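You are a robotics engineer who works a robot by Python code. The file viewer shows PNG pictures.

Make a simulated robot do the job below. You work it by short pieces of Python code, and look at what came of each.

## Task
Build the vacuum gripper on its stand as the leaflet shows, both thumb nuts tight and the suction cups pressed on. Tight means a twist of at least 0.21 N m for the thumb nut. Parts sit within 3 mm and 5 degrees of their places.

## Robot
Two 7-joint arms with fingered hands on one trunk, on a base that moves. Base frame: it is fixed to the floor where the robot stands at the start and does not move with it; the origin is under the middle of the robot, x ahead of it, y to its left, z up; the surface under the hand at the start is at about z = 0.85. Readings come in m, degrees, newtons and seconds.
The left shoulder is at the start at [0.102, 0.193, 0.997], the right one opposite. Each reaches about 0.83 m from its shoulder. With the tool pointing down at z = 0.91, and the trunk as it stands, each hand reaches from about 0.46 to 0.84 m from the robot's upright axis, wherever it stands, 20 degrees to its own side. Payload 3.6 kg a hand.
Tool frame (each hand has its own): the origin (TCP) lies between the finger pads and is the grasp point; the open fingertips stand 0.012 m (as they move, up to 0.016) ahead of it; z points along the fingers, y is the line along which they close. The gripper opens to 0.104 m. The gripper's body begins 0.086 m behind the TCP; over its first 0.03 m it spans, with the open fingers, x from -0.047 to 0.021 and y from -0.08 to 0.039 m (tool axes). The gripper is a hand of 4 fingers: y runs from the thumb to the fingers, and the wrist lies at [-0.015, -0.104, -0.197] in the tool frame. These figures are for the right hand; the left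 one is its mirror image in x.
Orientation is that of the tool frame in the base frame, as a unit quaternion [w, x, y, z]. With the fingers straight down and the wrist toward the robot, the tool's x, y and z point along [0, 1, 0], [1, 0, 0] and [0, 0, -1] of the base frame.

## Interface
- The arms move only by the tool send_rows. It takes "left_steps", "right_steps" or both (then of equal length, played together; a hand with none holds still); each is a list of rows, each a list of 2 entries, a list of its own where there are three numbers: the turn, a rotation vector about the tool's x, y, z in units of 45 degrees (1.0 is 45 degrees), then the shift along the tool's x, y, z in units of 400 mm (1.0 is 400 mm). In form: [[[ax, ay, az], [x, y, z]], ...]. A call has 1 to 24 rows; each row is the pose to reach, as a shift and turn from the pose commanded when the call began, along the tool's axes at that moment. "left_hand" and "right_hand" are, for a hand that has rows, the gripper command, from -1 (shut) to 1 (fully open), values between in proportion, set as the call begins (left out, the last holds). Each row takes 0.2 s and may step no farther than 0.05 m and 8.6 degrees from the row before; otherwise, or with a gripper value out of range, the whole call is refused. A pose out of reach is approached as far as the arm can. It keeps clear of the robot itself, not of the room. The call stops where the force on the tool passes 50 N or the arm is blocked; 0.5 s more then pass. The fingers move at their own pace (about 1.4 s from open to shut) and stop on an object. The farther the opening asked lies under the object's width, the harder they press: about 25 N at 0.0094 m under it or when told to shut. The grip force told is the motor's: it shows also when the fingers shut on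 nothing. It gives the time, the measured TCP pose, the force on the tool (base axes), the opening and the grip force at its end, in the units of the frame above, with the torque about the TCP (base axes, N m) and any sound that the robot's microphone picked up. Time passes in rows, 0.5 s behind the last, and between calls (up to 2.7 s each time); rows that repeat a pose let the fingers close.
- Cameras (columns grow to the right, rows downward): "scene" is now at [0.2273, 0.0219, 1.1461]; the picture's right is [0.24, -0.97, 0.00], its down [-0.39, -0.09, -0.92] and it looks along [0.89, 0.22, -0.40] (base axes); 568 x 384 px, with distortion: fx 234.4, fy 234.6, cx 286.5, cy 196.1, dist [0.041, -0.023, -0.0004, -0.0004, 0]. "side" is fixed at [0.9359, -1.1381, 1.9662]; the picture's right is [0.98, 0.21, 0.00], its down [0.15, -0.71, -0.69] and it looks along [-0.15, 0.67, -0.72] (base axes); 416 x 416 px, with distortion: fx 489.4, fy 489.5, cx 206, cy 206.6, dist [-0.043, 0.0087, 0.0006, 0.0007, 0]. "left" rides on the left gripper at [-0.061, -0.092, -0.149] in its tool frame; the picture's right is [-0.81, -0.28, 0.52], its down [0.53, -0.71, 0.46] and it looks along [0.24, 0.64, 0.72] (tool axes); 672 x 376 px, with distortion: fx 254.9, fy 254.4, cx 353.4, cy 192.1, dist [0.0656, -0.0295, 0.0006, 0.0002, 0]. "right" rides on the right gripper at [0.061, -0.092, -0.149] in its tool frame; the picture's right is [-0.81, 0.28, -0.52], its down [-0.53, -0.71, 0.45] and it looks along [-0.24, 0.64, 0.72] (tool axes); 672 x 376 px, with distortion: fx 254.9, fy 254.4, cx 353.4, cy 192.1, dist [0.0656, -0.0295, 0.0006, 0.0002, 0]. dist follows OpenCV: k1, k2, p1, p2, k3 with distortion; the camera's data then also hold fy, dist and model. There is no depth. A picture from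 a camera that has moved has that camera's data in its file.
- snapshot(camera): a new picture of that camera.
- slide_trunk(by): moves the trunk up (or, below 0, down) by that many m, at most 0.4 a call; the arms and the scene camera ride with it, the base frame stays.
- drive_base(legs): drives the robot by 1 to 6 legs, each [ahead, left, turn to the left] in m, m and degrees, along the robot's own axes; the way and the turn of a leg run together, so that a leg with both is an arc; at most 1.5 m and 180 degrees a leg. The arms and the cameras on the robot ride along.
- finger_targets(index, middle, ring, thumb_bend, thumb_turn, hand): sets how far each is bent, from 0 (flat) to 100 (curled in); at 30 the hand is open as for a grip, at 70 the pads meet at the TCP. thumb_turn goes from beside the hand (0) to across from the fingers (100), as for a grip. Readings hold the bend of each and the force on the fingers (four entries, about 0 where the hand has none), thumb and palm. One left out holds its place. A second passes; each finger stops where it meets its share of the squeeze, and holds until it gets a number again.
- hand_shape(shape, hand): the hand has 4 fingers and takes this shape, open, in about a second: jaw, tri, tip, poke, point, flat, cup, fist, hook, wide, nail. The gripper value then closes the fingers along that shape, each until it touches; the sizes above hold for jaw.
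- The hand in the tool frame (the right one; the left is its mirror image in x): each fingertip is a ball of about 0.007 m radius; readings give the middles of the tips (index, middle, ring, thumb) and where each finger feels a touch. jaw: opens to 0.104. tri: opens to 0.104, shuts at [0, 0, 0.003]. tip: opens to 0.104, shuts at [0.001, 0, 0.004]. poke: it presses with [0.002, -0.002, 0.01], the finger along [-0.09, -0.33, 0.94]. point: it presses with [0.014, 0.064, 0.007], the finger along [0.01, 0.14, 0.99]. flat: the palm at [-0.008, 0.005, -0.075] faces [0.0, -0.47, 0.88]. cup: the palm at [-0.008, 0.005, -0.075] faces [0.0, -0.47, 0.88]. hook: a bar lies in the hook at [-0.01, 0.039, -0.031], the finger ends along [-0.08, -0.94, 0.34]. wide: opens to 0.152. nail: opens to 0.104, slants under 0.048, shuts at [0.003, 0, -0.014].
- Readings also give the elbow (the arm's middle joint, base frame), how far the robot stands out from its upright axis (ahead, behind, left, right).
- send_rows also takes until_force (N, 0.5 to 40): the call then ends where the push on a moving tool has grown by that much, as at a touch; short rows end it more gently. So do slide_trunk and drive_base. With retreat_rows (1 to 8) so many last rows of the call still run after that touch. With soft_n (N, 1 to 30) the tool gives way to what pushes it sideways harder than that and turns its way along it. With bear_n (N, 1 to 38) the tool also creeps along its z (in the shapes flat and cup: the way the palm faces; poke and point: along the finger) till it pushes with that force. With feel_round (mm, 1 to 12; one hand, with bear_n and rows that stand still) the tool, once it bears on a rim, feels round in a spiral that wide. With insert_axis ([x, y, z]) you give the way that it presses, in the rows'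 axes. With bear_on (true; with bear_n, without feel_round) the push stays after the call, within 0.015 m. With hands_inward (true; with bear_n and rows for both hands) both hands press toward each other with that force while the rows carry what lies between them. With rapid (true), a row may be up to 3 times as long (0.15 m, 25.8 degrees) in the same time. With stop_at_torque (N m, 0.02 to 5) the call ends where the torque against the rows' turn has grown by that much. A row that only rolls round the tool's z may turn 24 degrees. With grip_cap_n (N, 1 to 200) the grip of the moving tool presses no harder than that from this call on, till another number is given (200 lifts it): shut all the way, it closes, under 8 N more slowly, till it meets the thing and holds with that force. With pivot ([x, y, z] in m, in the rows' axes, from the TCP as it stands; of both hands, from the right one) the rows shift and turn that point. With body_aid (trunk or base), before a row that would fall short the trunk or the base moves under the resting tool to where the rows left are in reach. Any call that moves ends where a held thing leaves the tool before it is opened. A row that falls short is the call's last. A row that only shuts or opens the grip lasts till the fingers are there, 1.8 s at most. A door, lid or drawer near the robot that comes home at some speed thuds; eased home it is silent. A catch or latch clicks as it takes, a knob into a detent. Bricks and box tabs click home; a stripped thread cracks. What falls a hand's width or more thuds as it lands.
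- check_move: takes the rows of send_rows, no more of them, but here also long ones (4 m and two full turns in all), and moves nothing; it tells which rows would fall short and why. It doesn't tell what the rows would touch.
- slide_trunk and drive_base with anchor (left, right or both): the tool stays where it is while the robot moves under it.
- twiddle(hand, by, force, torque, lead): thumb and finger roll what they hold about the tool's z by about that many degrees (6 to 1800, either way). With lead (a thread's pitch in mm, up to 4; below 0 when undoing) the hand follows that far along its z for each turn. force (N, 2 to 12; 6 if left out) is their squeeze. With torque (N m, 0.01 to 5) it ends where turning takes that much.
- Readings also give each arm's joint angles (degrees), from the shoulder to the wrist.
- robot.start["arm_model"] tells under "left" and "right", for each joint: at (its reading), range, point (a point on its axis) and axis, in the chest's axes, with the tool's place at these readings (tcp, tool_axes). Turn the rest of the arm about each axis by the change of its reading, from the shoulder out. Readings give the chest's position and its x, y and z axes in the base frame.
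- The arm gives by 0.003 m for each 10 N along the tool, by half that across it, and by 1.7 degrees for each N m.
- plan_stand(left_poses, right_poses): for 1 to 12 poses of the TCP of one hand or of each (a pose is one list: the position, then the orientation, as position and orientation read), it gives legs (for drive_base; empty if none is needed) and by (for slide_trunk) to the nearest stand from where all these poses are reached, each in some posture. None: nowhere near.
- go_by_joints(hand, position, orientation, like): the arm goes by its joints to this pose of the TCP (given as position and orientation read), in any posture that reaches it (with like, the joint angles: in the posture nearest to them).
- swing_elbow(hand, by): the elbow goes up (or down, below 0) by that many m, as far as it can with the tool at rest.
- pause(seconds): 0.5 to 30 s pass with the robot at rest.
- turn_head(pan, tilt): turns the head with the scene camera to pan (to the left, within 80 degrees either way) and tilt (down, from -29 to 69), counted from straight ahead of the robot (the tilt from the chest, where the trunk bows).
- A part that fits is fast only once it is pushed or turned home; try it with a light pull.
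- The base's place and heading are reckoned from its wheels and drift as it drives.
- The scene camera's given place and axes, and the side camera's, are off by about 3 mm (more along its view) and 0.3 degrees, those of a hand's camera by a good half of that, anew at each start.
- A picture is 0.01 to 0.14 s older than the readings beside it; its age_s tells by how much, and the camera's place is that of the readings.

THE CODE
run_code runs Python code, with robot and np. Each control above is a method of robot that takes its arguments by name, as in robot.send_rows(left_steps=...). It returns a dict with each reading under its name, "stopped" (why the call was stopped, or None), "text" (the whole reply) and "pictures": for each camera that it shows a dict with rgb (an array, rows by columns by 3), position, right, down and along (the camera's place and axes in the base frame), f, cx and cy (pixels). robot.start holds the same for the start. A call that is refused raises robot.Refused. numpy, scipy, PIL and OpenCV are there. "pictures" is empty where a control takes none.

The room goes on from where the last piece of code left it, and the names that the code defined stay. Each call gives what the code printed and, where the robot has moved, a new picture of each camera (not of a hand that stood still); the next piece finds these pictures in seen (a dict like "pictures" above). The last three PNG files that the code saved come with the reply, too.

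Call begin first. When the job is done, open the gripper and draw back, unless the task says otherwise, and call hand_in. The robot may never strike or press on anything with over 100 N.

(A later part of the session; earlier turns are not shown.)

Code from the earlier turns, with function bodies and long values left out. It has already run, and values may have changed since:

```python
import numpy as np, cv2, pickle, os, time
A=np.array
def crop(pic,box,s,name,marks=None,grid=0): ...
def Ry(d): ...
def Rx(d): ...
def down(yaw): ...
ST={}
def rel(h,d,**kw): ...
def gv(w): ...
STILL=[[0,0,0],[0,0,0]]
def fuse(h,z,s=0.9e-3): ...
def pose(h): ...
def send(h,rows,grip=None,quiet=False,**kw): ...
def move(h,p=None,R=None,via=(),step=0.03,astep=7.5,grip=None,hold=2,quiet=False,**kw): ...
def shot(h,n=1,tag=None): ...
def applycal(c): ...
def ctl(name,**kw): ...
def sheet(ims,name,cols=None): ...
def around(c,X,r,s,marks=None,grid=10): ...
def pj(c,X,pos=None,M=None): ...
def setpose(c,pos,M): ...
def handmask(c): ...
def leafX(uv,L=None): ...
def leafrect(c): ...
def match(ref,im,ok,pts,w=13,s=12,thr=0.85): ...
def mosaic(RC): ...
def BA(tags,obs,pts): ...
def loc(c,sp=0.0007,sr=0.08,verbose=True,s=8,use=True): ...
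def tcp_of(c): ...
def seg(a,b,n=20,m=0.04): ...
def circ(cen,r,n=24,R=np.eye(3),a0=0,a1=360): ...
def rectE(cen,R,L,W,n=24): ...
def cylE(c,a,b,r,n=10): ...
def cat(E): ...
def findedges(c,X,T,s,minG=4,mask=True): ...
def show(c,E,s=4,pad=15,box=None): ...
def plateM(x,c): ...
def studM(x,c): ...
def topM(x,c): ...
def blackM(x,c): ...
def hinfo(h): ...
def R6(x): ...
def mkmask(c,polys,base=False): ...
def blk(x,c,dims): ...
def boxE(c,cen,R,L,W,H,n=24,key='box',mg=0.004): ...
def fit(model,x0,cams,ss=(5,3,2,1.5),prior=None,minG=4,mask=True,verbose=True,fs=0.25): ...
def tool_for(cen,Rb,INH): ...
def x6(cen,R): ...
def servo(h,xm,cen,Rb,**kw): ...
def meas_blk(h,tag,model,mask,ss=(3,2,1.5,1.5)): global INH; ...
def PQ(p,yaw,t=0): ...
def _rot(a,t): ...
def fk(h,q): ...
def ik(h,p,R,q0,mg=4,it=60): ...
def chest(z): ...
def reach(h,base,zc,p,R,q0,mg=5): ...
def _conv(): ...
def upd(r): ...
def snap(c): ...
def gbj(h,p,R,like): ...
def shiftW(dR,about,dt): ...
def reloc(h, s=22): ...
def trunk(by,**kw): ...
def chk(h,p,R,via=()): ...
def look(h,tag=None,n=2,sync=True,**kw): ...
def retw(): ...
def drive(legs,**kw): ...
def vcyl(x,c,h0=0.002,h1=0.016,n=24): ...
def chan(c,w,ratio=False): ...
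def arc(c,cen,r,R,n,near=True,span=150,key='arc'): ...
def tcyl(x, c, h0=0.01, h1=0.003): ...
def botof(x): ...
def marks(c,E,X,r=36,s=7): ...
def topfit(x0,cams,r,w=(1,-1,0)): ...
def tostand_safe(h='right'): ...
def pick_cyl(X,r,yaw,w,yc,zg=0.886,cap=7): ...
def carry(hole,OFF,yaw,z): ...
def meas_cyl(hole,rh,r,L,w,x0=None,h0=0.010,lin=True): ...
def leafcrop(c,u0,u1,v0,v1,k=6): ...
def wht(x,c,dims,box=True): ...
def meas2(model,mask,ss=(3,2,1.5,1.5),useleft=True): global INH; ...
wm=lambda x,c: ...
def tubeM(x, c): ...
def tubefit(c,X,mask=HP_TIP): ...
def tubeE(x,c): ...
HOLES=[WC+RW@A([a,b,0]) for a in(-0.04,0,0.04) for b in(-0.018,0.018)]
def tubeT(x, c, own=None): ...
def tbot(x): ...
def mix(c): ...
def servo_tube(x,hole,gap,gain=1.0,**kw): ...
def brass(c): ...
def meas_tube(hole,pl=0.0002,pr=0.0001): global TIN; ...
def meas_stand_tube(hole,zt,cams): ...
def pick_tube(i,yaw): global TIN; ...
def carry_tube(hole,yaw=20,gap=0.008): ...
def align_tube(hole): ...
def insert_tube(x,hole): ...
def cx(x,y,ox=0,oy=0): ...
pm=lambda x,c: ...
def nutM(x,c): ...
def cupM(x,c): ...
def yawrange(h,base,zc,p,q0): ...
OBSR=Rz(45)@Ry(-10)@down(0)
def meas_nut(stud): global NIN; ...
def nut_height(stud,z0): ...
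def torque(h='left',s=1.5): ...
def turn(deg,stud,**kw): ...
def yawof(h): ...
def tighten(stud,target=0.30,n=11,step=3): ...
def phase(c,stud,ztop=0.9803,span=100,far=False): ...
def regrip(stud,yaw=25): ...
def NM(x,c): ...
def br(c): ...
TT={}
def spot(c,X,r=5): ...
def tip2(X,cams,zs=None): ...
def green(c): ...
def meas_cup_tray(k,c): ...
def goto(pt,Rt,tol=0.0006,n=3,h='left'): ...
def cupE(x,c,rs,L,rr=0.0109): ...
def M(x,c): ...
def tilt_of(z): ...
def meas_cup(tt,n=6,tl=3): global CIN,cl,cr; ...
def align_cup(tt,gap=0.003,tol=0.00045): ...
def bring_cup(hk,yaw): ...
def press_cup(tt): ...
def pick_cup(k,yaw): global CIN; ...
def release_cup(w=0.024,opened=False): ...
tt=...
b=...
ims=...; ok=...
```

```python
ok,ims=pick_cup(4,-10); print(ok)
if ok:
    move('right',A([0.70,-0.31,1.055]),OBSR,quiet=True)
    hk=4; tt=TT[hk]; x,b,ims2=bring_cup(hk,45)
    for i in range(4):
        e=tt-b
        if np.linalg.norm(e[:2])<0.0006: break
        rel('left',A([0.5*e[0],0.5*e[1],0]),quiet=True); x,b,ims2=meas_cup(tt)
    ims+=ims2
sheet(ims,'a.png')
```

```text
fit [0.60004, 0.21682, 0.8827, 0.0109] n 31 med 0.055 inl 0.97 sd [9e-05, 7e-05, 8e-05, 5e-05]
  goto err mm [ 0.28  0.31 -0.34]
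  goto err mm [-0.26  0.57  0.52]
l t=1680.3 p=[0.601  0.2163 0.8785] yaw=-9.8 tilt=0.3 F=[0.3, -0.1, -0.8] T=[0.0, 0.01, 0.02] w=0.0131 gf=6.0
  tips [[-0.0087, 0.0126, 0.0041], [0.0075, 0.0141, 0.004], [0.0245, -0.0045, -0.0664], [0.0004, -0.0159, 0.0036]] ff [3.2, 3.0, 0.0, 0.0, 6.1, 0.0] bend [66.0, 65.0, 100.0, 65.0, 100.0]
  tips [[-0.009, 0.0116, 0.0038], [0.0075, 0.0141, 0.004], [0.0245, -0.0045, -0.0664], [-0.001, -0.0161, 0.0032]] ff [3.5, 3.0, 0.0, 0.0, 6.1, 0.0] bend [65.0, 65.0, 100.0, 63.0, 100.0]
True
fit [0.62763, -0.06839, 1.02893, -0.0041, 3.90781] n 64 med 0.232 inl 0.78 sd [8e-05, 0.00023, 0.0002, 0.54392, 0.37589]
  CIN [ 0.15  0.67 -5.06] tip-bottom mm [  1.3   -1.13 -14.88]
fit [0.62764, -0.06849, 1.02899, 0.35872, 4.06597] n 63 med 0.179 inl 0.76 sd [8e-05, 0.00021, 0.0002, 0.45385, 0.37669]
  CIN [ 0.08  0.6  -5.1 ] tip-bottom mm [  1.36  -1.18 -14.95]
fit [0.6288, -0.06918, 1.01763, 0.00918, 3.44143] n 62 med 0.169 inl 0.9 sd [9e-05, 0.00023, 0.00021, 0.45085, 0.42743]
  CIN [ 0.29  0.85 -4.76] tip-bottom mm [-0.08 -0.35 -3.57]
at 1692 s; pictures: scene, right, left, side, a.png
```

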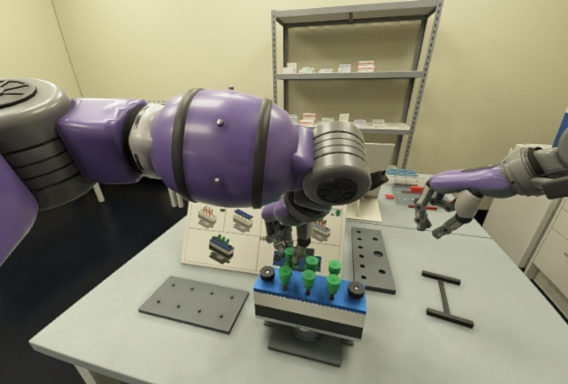

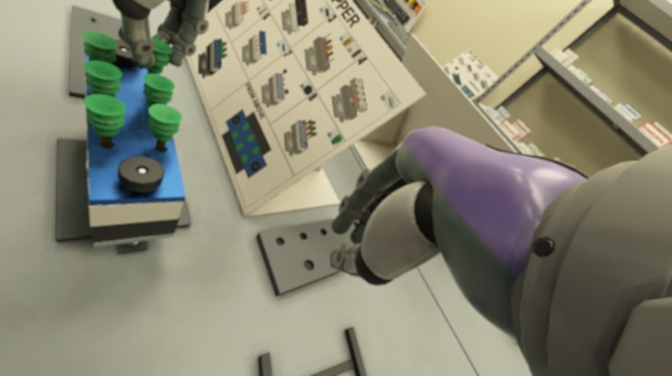

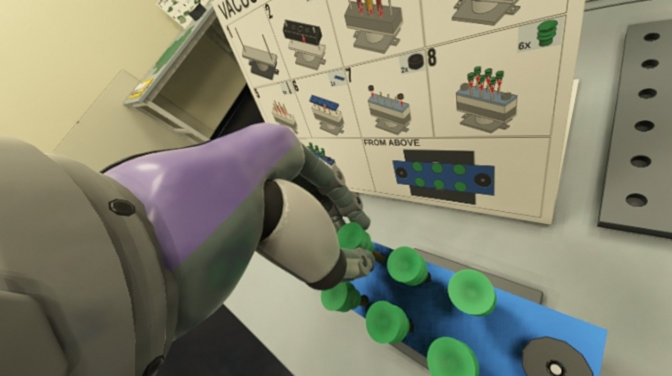

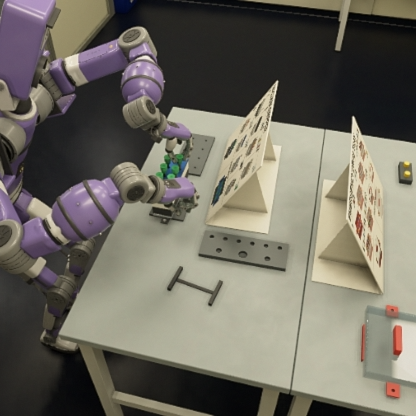

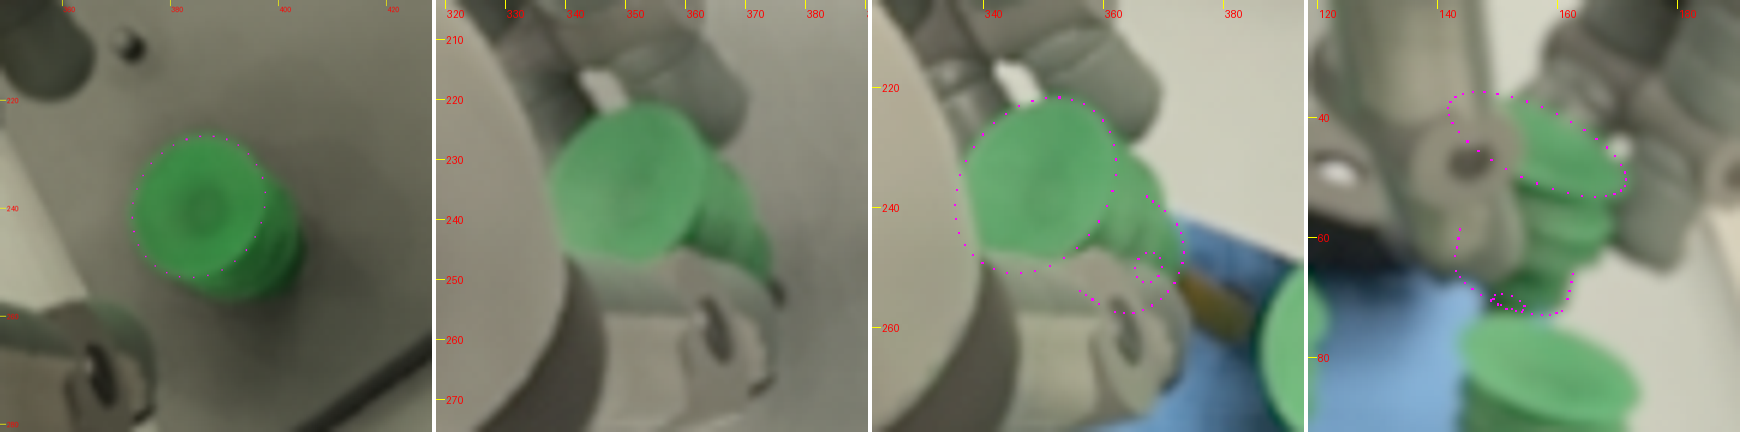

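```python
p,R=pose('left'); dR=Ry(-3.0)
move('left',b+dR@(p-b),dR@R,astep=1.0,quiet=True)
x,b,ims=align_cup(tt)
for i in range(4):
    e=tt-b
    if np.linalg.norm(e[:2])<0.0006: break
    rel('left',A([0.5*e[0],0.5*e[1],0]),quiet=True); x,b,ims=meas_cup(tt)
if np.linalg.norm((tt-b)[:2])<0.0007 and np.hypot(x[3],x[4])<2.5:
    ok,ims=press_cup(tt); print(ok); hinfo('left')
    if ok: print(release_cup(0.024))
sheet(ims,'a.png')
```

```text
fit [0.62711, -0.06983, 1.01708, 0.45642, 0.41311] n 68 med 0.155 inl 0.9 sd [8e-05, 0.00019, 0.00018, 0.37785, 0.36494]
  CIN [ 0.18  0.75 -4.83] tip-bottom mm [ 0.28  0.11 -2.98]
l t=1698.4 p=[ 0.6277 -0.0701  1.0027] yaw=45.3 tilt=2.8 F=[0.4, -0.1, 2.0] T=[0.02, -0.01, -0.01] w=0.0129 gf=6.1 STOP:stopped in row 23 (left hand): the force on the tool changed by as much as was asked; the commanded pose now lies on the row's line, as far along as the tool got
   >> left joints allow a turn about the tool's z of: [260.0, -90.0] | heard: snap | stopped in row 23 (left hand): the force on the tool changed by as much as was asked; the commanded pose now lies on the row's line, as far along as the tool got
fit [0.62721, -0.06961, 1.0072, 0.84496, 0.37613] n 61 med 0.124 inl 0.9 sd [9e-05, 0.00019, 0.00018, 0.31747, 0.57804]
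  CIN [ 0.16  0.76 -4.91] tip-bottom mm [ 0.16 -0.29  6.9 ]
heard ['snap']
fit [0.62746, -0.06923, 1.00693, 0.57142, -0.24143] n 65 med 0.153 inl 0.85 sd [9e-05, 0.00019, 0.00019, 0.32011, 0.50099]
  CIN [-0.23  0.92 -5.27] tip-bottom mm [-0.36 -0.54  7.18]
pressed F [-0.4 -0.4  6. ] top 1.0069 heard ['snap']
fit [0.62729, -0.06894, 1.0074, 0.47197, -1.64009] n 61 med 0.176 inl 0.87 sd [9e-05, 0.0002, 0.0002, 0.3371, 0.49707]
  CIN [ 0.1   0.96 -4.14] tip-bottom mm [-0.81 -0.79  6.7 ]
pulled F [-0.4 -0.2 -2.9] top 1.0074 heard ['snap']
rest F [-0.4  0.1 -0.6]
True
  tips [[-0.0084, 0.0128, 0.0038], [0.0093, 0.0139, 0.0036], [0.0245, -0.0045, -0.0664], [-0.0012, -0.0146, 0.0026]] ff [4.9, 5.5, 0.1, 0.0, 9.2, 0.0] bend [65.0, 65.0, 100.0, 64.0, 100.0]
True
at 1739 s; pictures: scene, left, side, a.png
```

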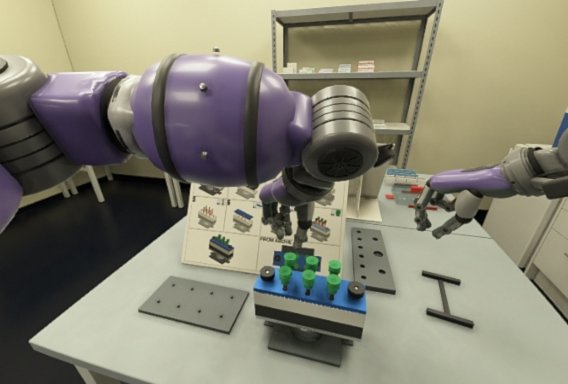

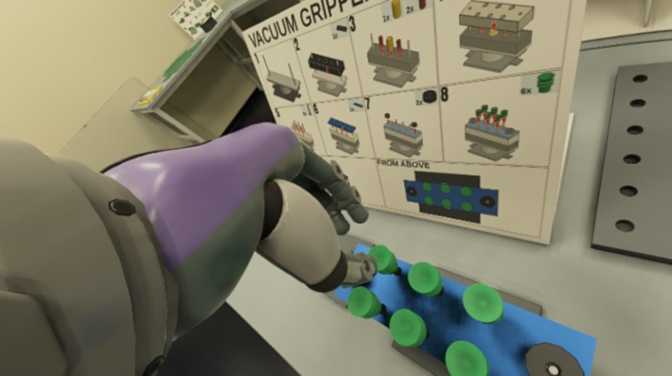

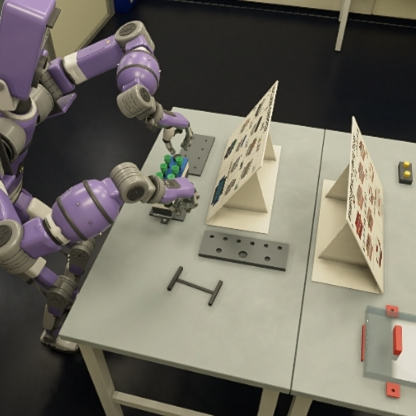

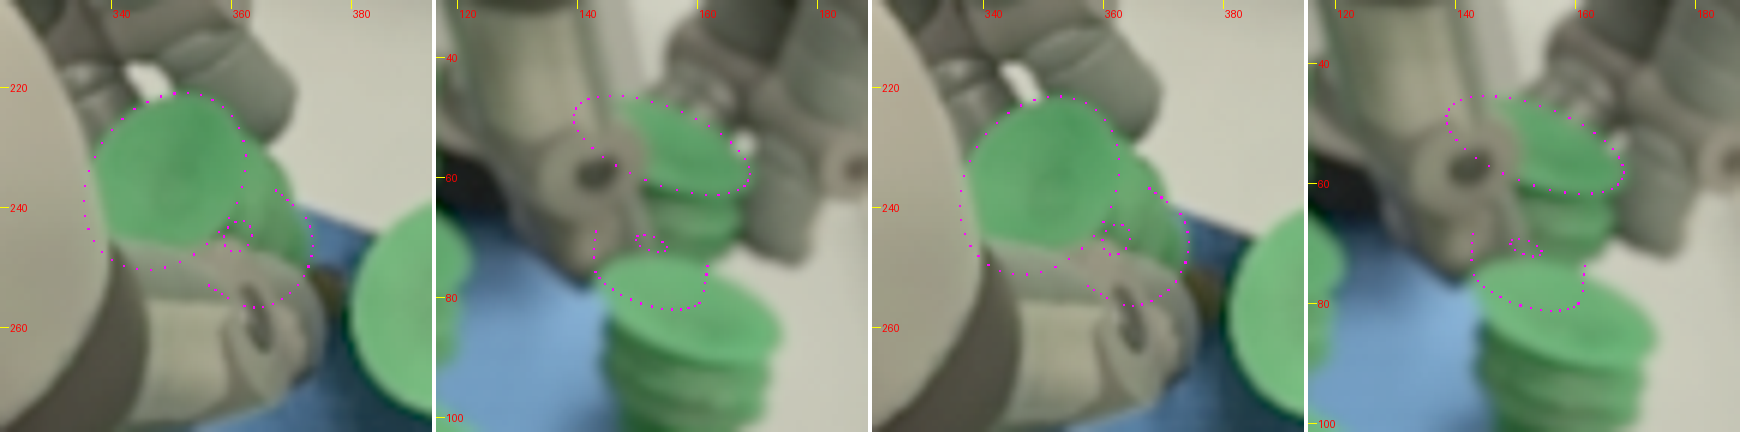

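```python
move('left',A([0.60,-0.01,1.05]),down(10),quiet=True)
cl=look('left',n=8); cr=look('right',n=8); mkmask(cl,[],True); mkmask(cr,[],True)
EE=[]
for k in range(6):
    def M(x,c): return [circ(x[:3],0.0109,36,Rx(x[3])@Ry(x[4]))]
    x=fit(M,[*HOLES[k][:2],1.0068,0,0],[green(cl),green(cr)],ss=(3,2,1.5,1.5),prior=[.002,.002,.002,5,5],minG=1.5,verbose=False); EE+=M(x,cl)
    print(k,'off mm',(1000*(x[:2]-HOLES[k][:2])).round(1),'top',x[2].round(4),'tilt',x[3:].round(1),np.round(fit.q,2))
sheet([show(cl,EE,4,box=(370,130,672,320)),show(cr,EE,4,box=(40,20,210,270))],'a.png')
sc=shot('scene',6); sheet([crop(sc,(180,150,380,370),5,None)],'b.png')
```

```text
loc left 73 dp [-0.01 -0.47  0.68] dr [-0.    0.05 -0.09] res 0.026 sd [0.18 0.23 0.22]
loc right 88 dp [-0.37 -0.24 -0.3 ] dr [ 0.09 -0.07  0.09] res 0.071 sd [0.2  0.11 0.2 ]
0 off mm [-1.4  0. ] top 1.0073 tilt [-0.3 -0. ] [75.    0.08  0.93]
1 off mm [-0.8 -0.3] top 1.0073 tilt [0.2 0.5] [76.    0.22  0.76]
2 off mm [-0.9 -0.6] top 1.0072 tilt [ 0.4 -0.4] [76.    0.11  0.93]
3 off mm [-0.4 -0.6] top 1.0074 tilt [ 1.6 -1.4] [75.    0.17  0.77]
4 off mm [-0.1 -0.8] top 1.0072 tilt [ 0.2 -0.7] [75.    0.1   0.95]
5 off mm [-0.7 -0.4] top 1.0071 tilt [ 0.6 -1.3] [73.    0.15  0.81]
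at 1740 s; pictures: scene, left, side, b.png
```

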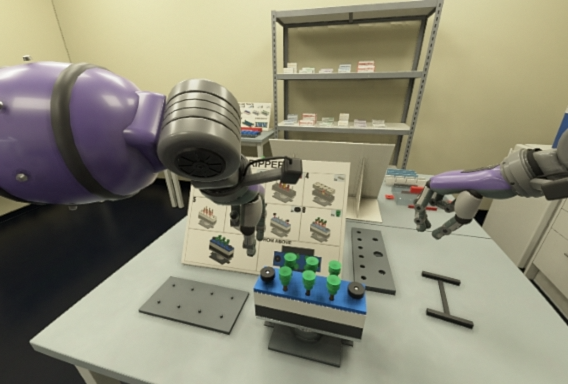

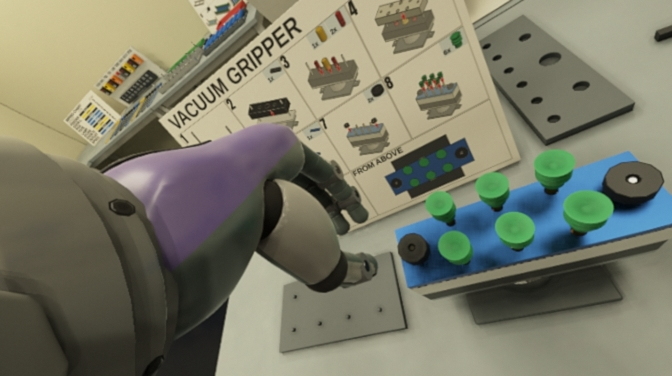

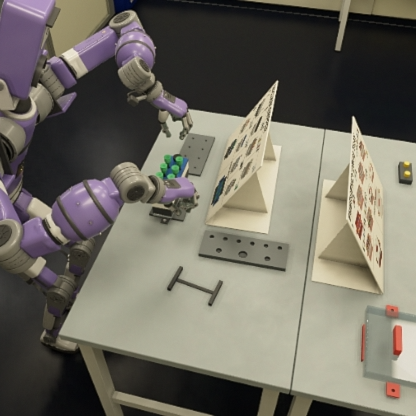

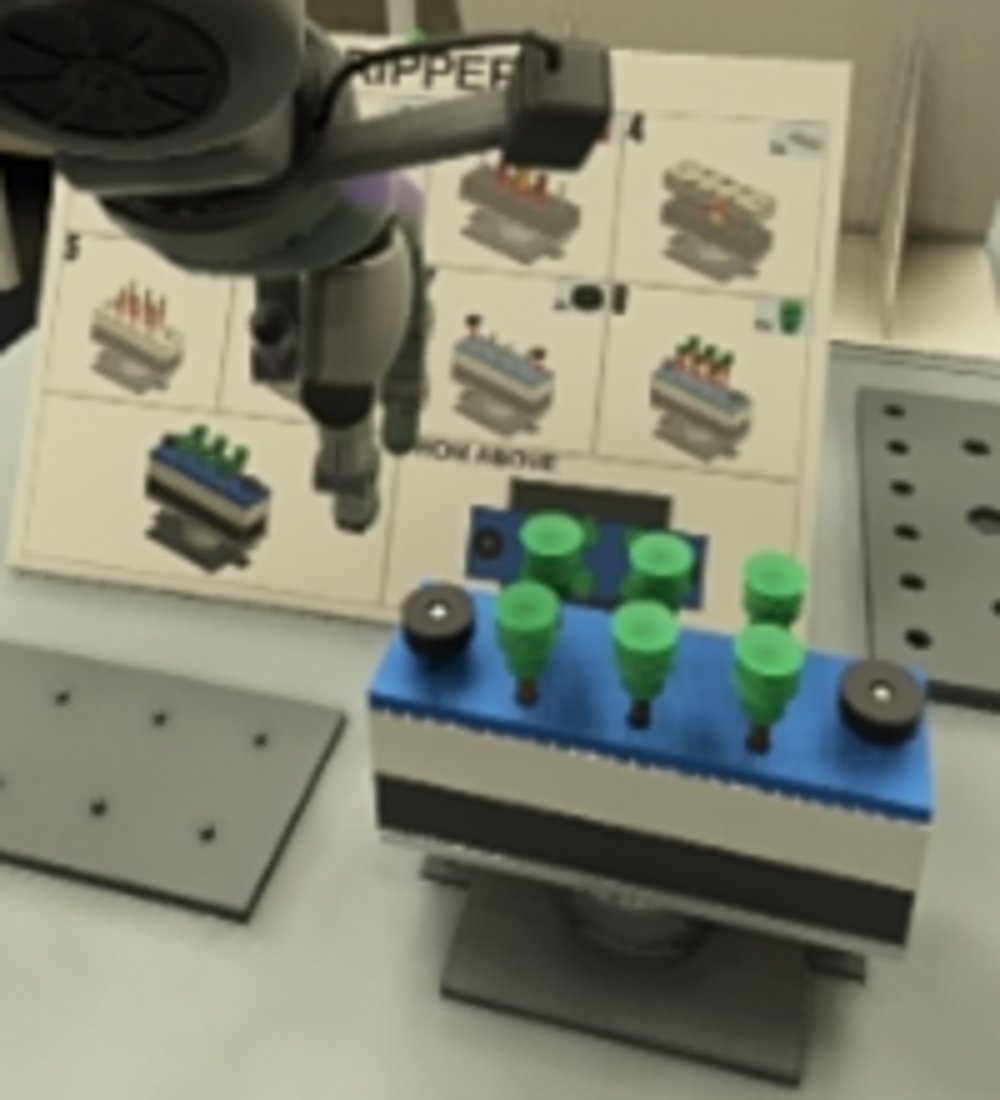

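```python
pl=A([0.55,0.16,1.11]); pr=A([0.62,-0.40,1.11])
chk('left',pl,down(0),via=[(A([0.60,0.02,1.10]),down(10))]); chk('right',pr,OBSR)
move('left',pl,down(0),via=[(A([0.60,0.02,1.10]),down(10))],quiet=True)
move('right',pr,OBSR,quiet=True)
send('left',[STILL]*8,grip=1,grip_cap_n=200); send('right',[STILL]*8,grip=1,grip_cap_n=200)
ctl('pause',seconds=3)
sc=shot('scene',6); sheet([crop(sc,(120,150,490,380),4,None)],'b.png')
print(ST.get('heard'))
```

```text
every row is in reach
every row is in reach
l t=1746.7 p=[0.5501 0.1603 1.1093] yaw=-0.0 tilt=0.1 F=[-0.3, -0.7, -0.2] T=[-0.02, 0.01, 0.01] w=0.1031 gf=0.0
   >> left joints allow a turn about the tool's z of: [150.0, -80.0]
r t=1753.3 p=[ 0.6207 -0.3999  1.1096] yaw=44.9 tilt=10.0 F=[0.3, -0.1, 0.4] T=[-0.03, -0.02, -0.01] w=0.0982 gf=0.1
   >> right joints allow a turn about the tool's z of: [200.0, -140.0]
snap
at 1756 s; pictures: scene, right, left, side, b.png
```

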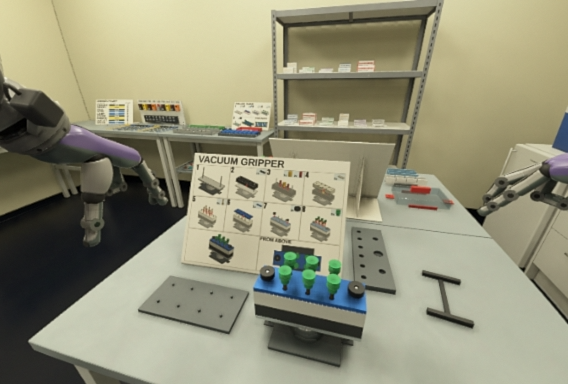

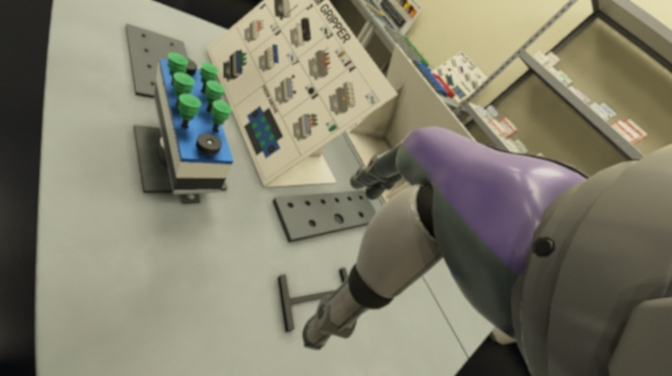

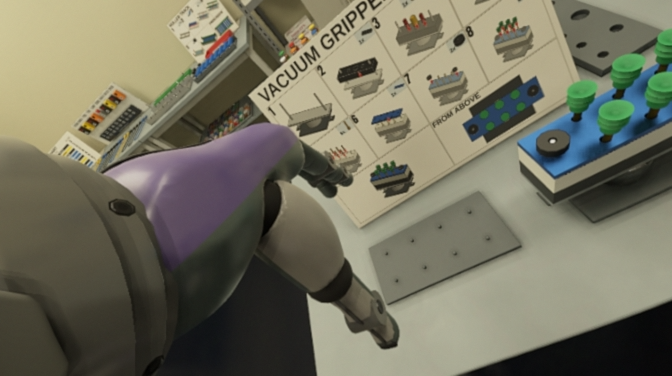

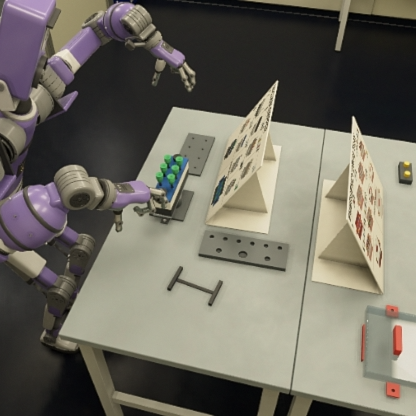

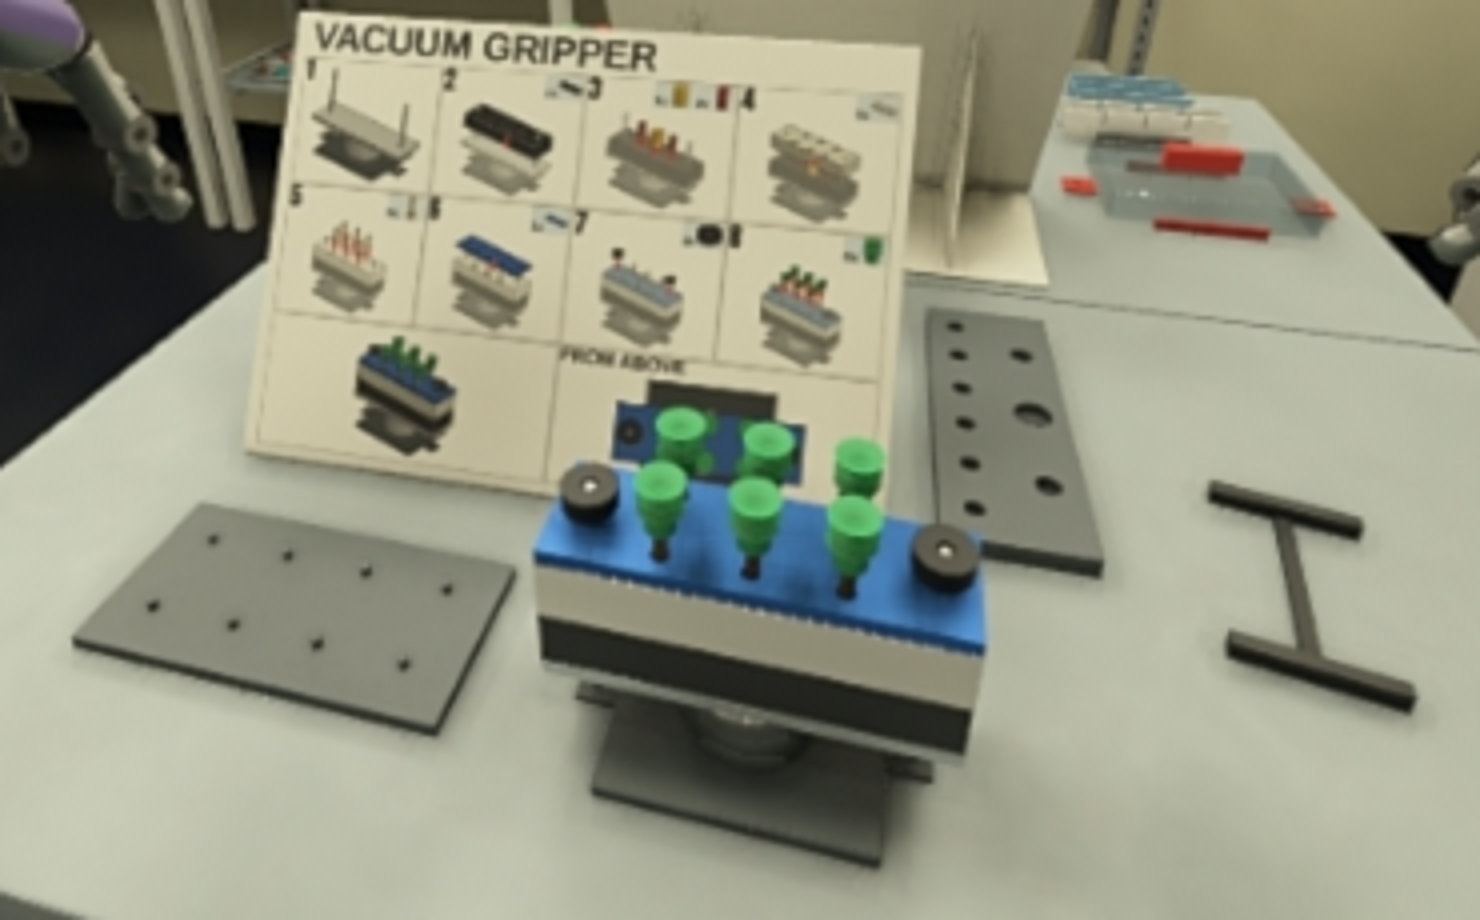

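Request:
hand_in()

```text
Handed in.
```

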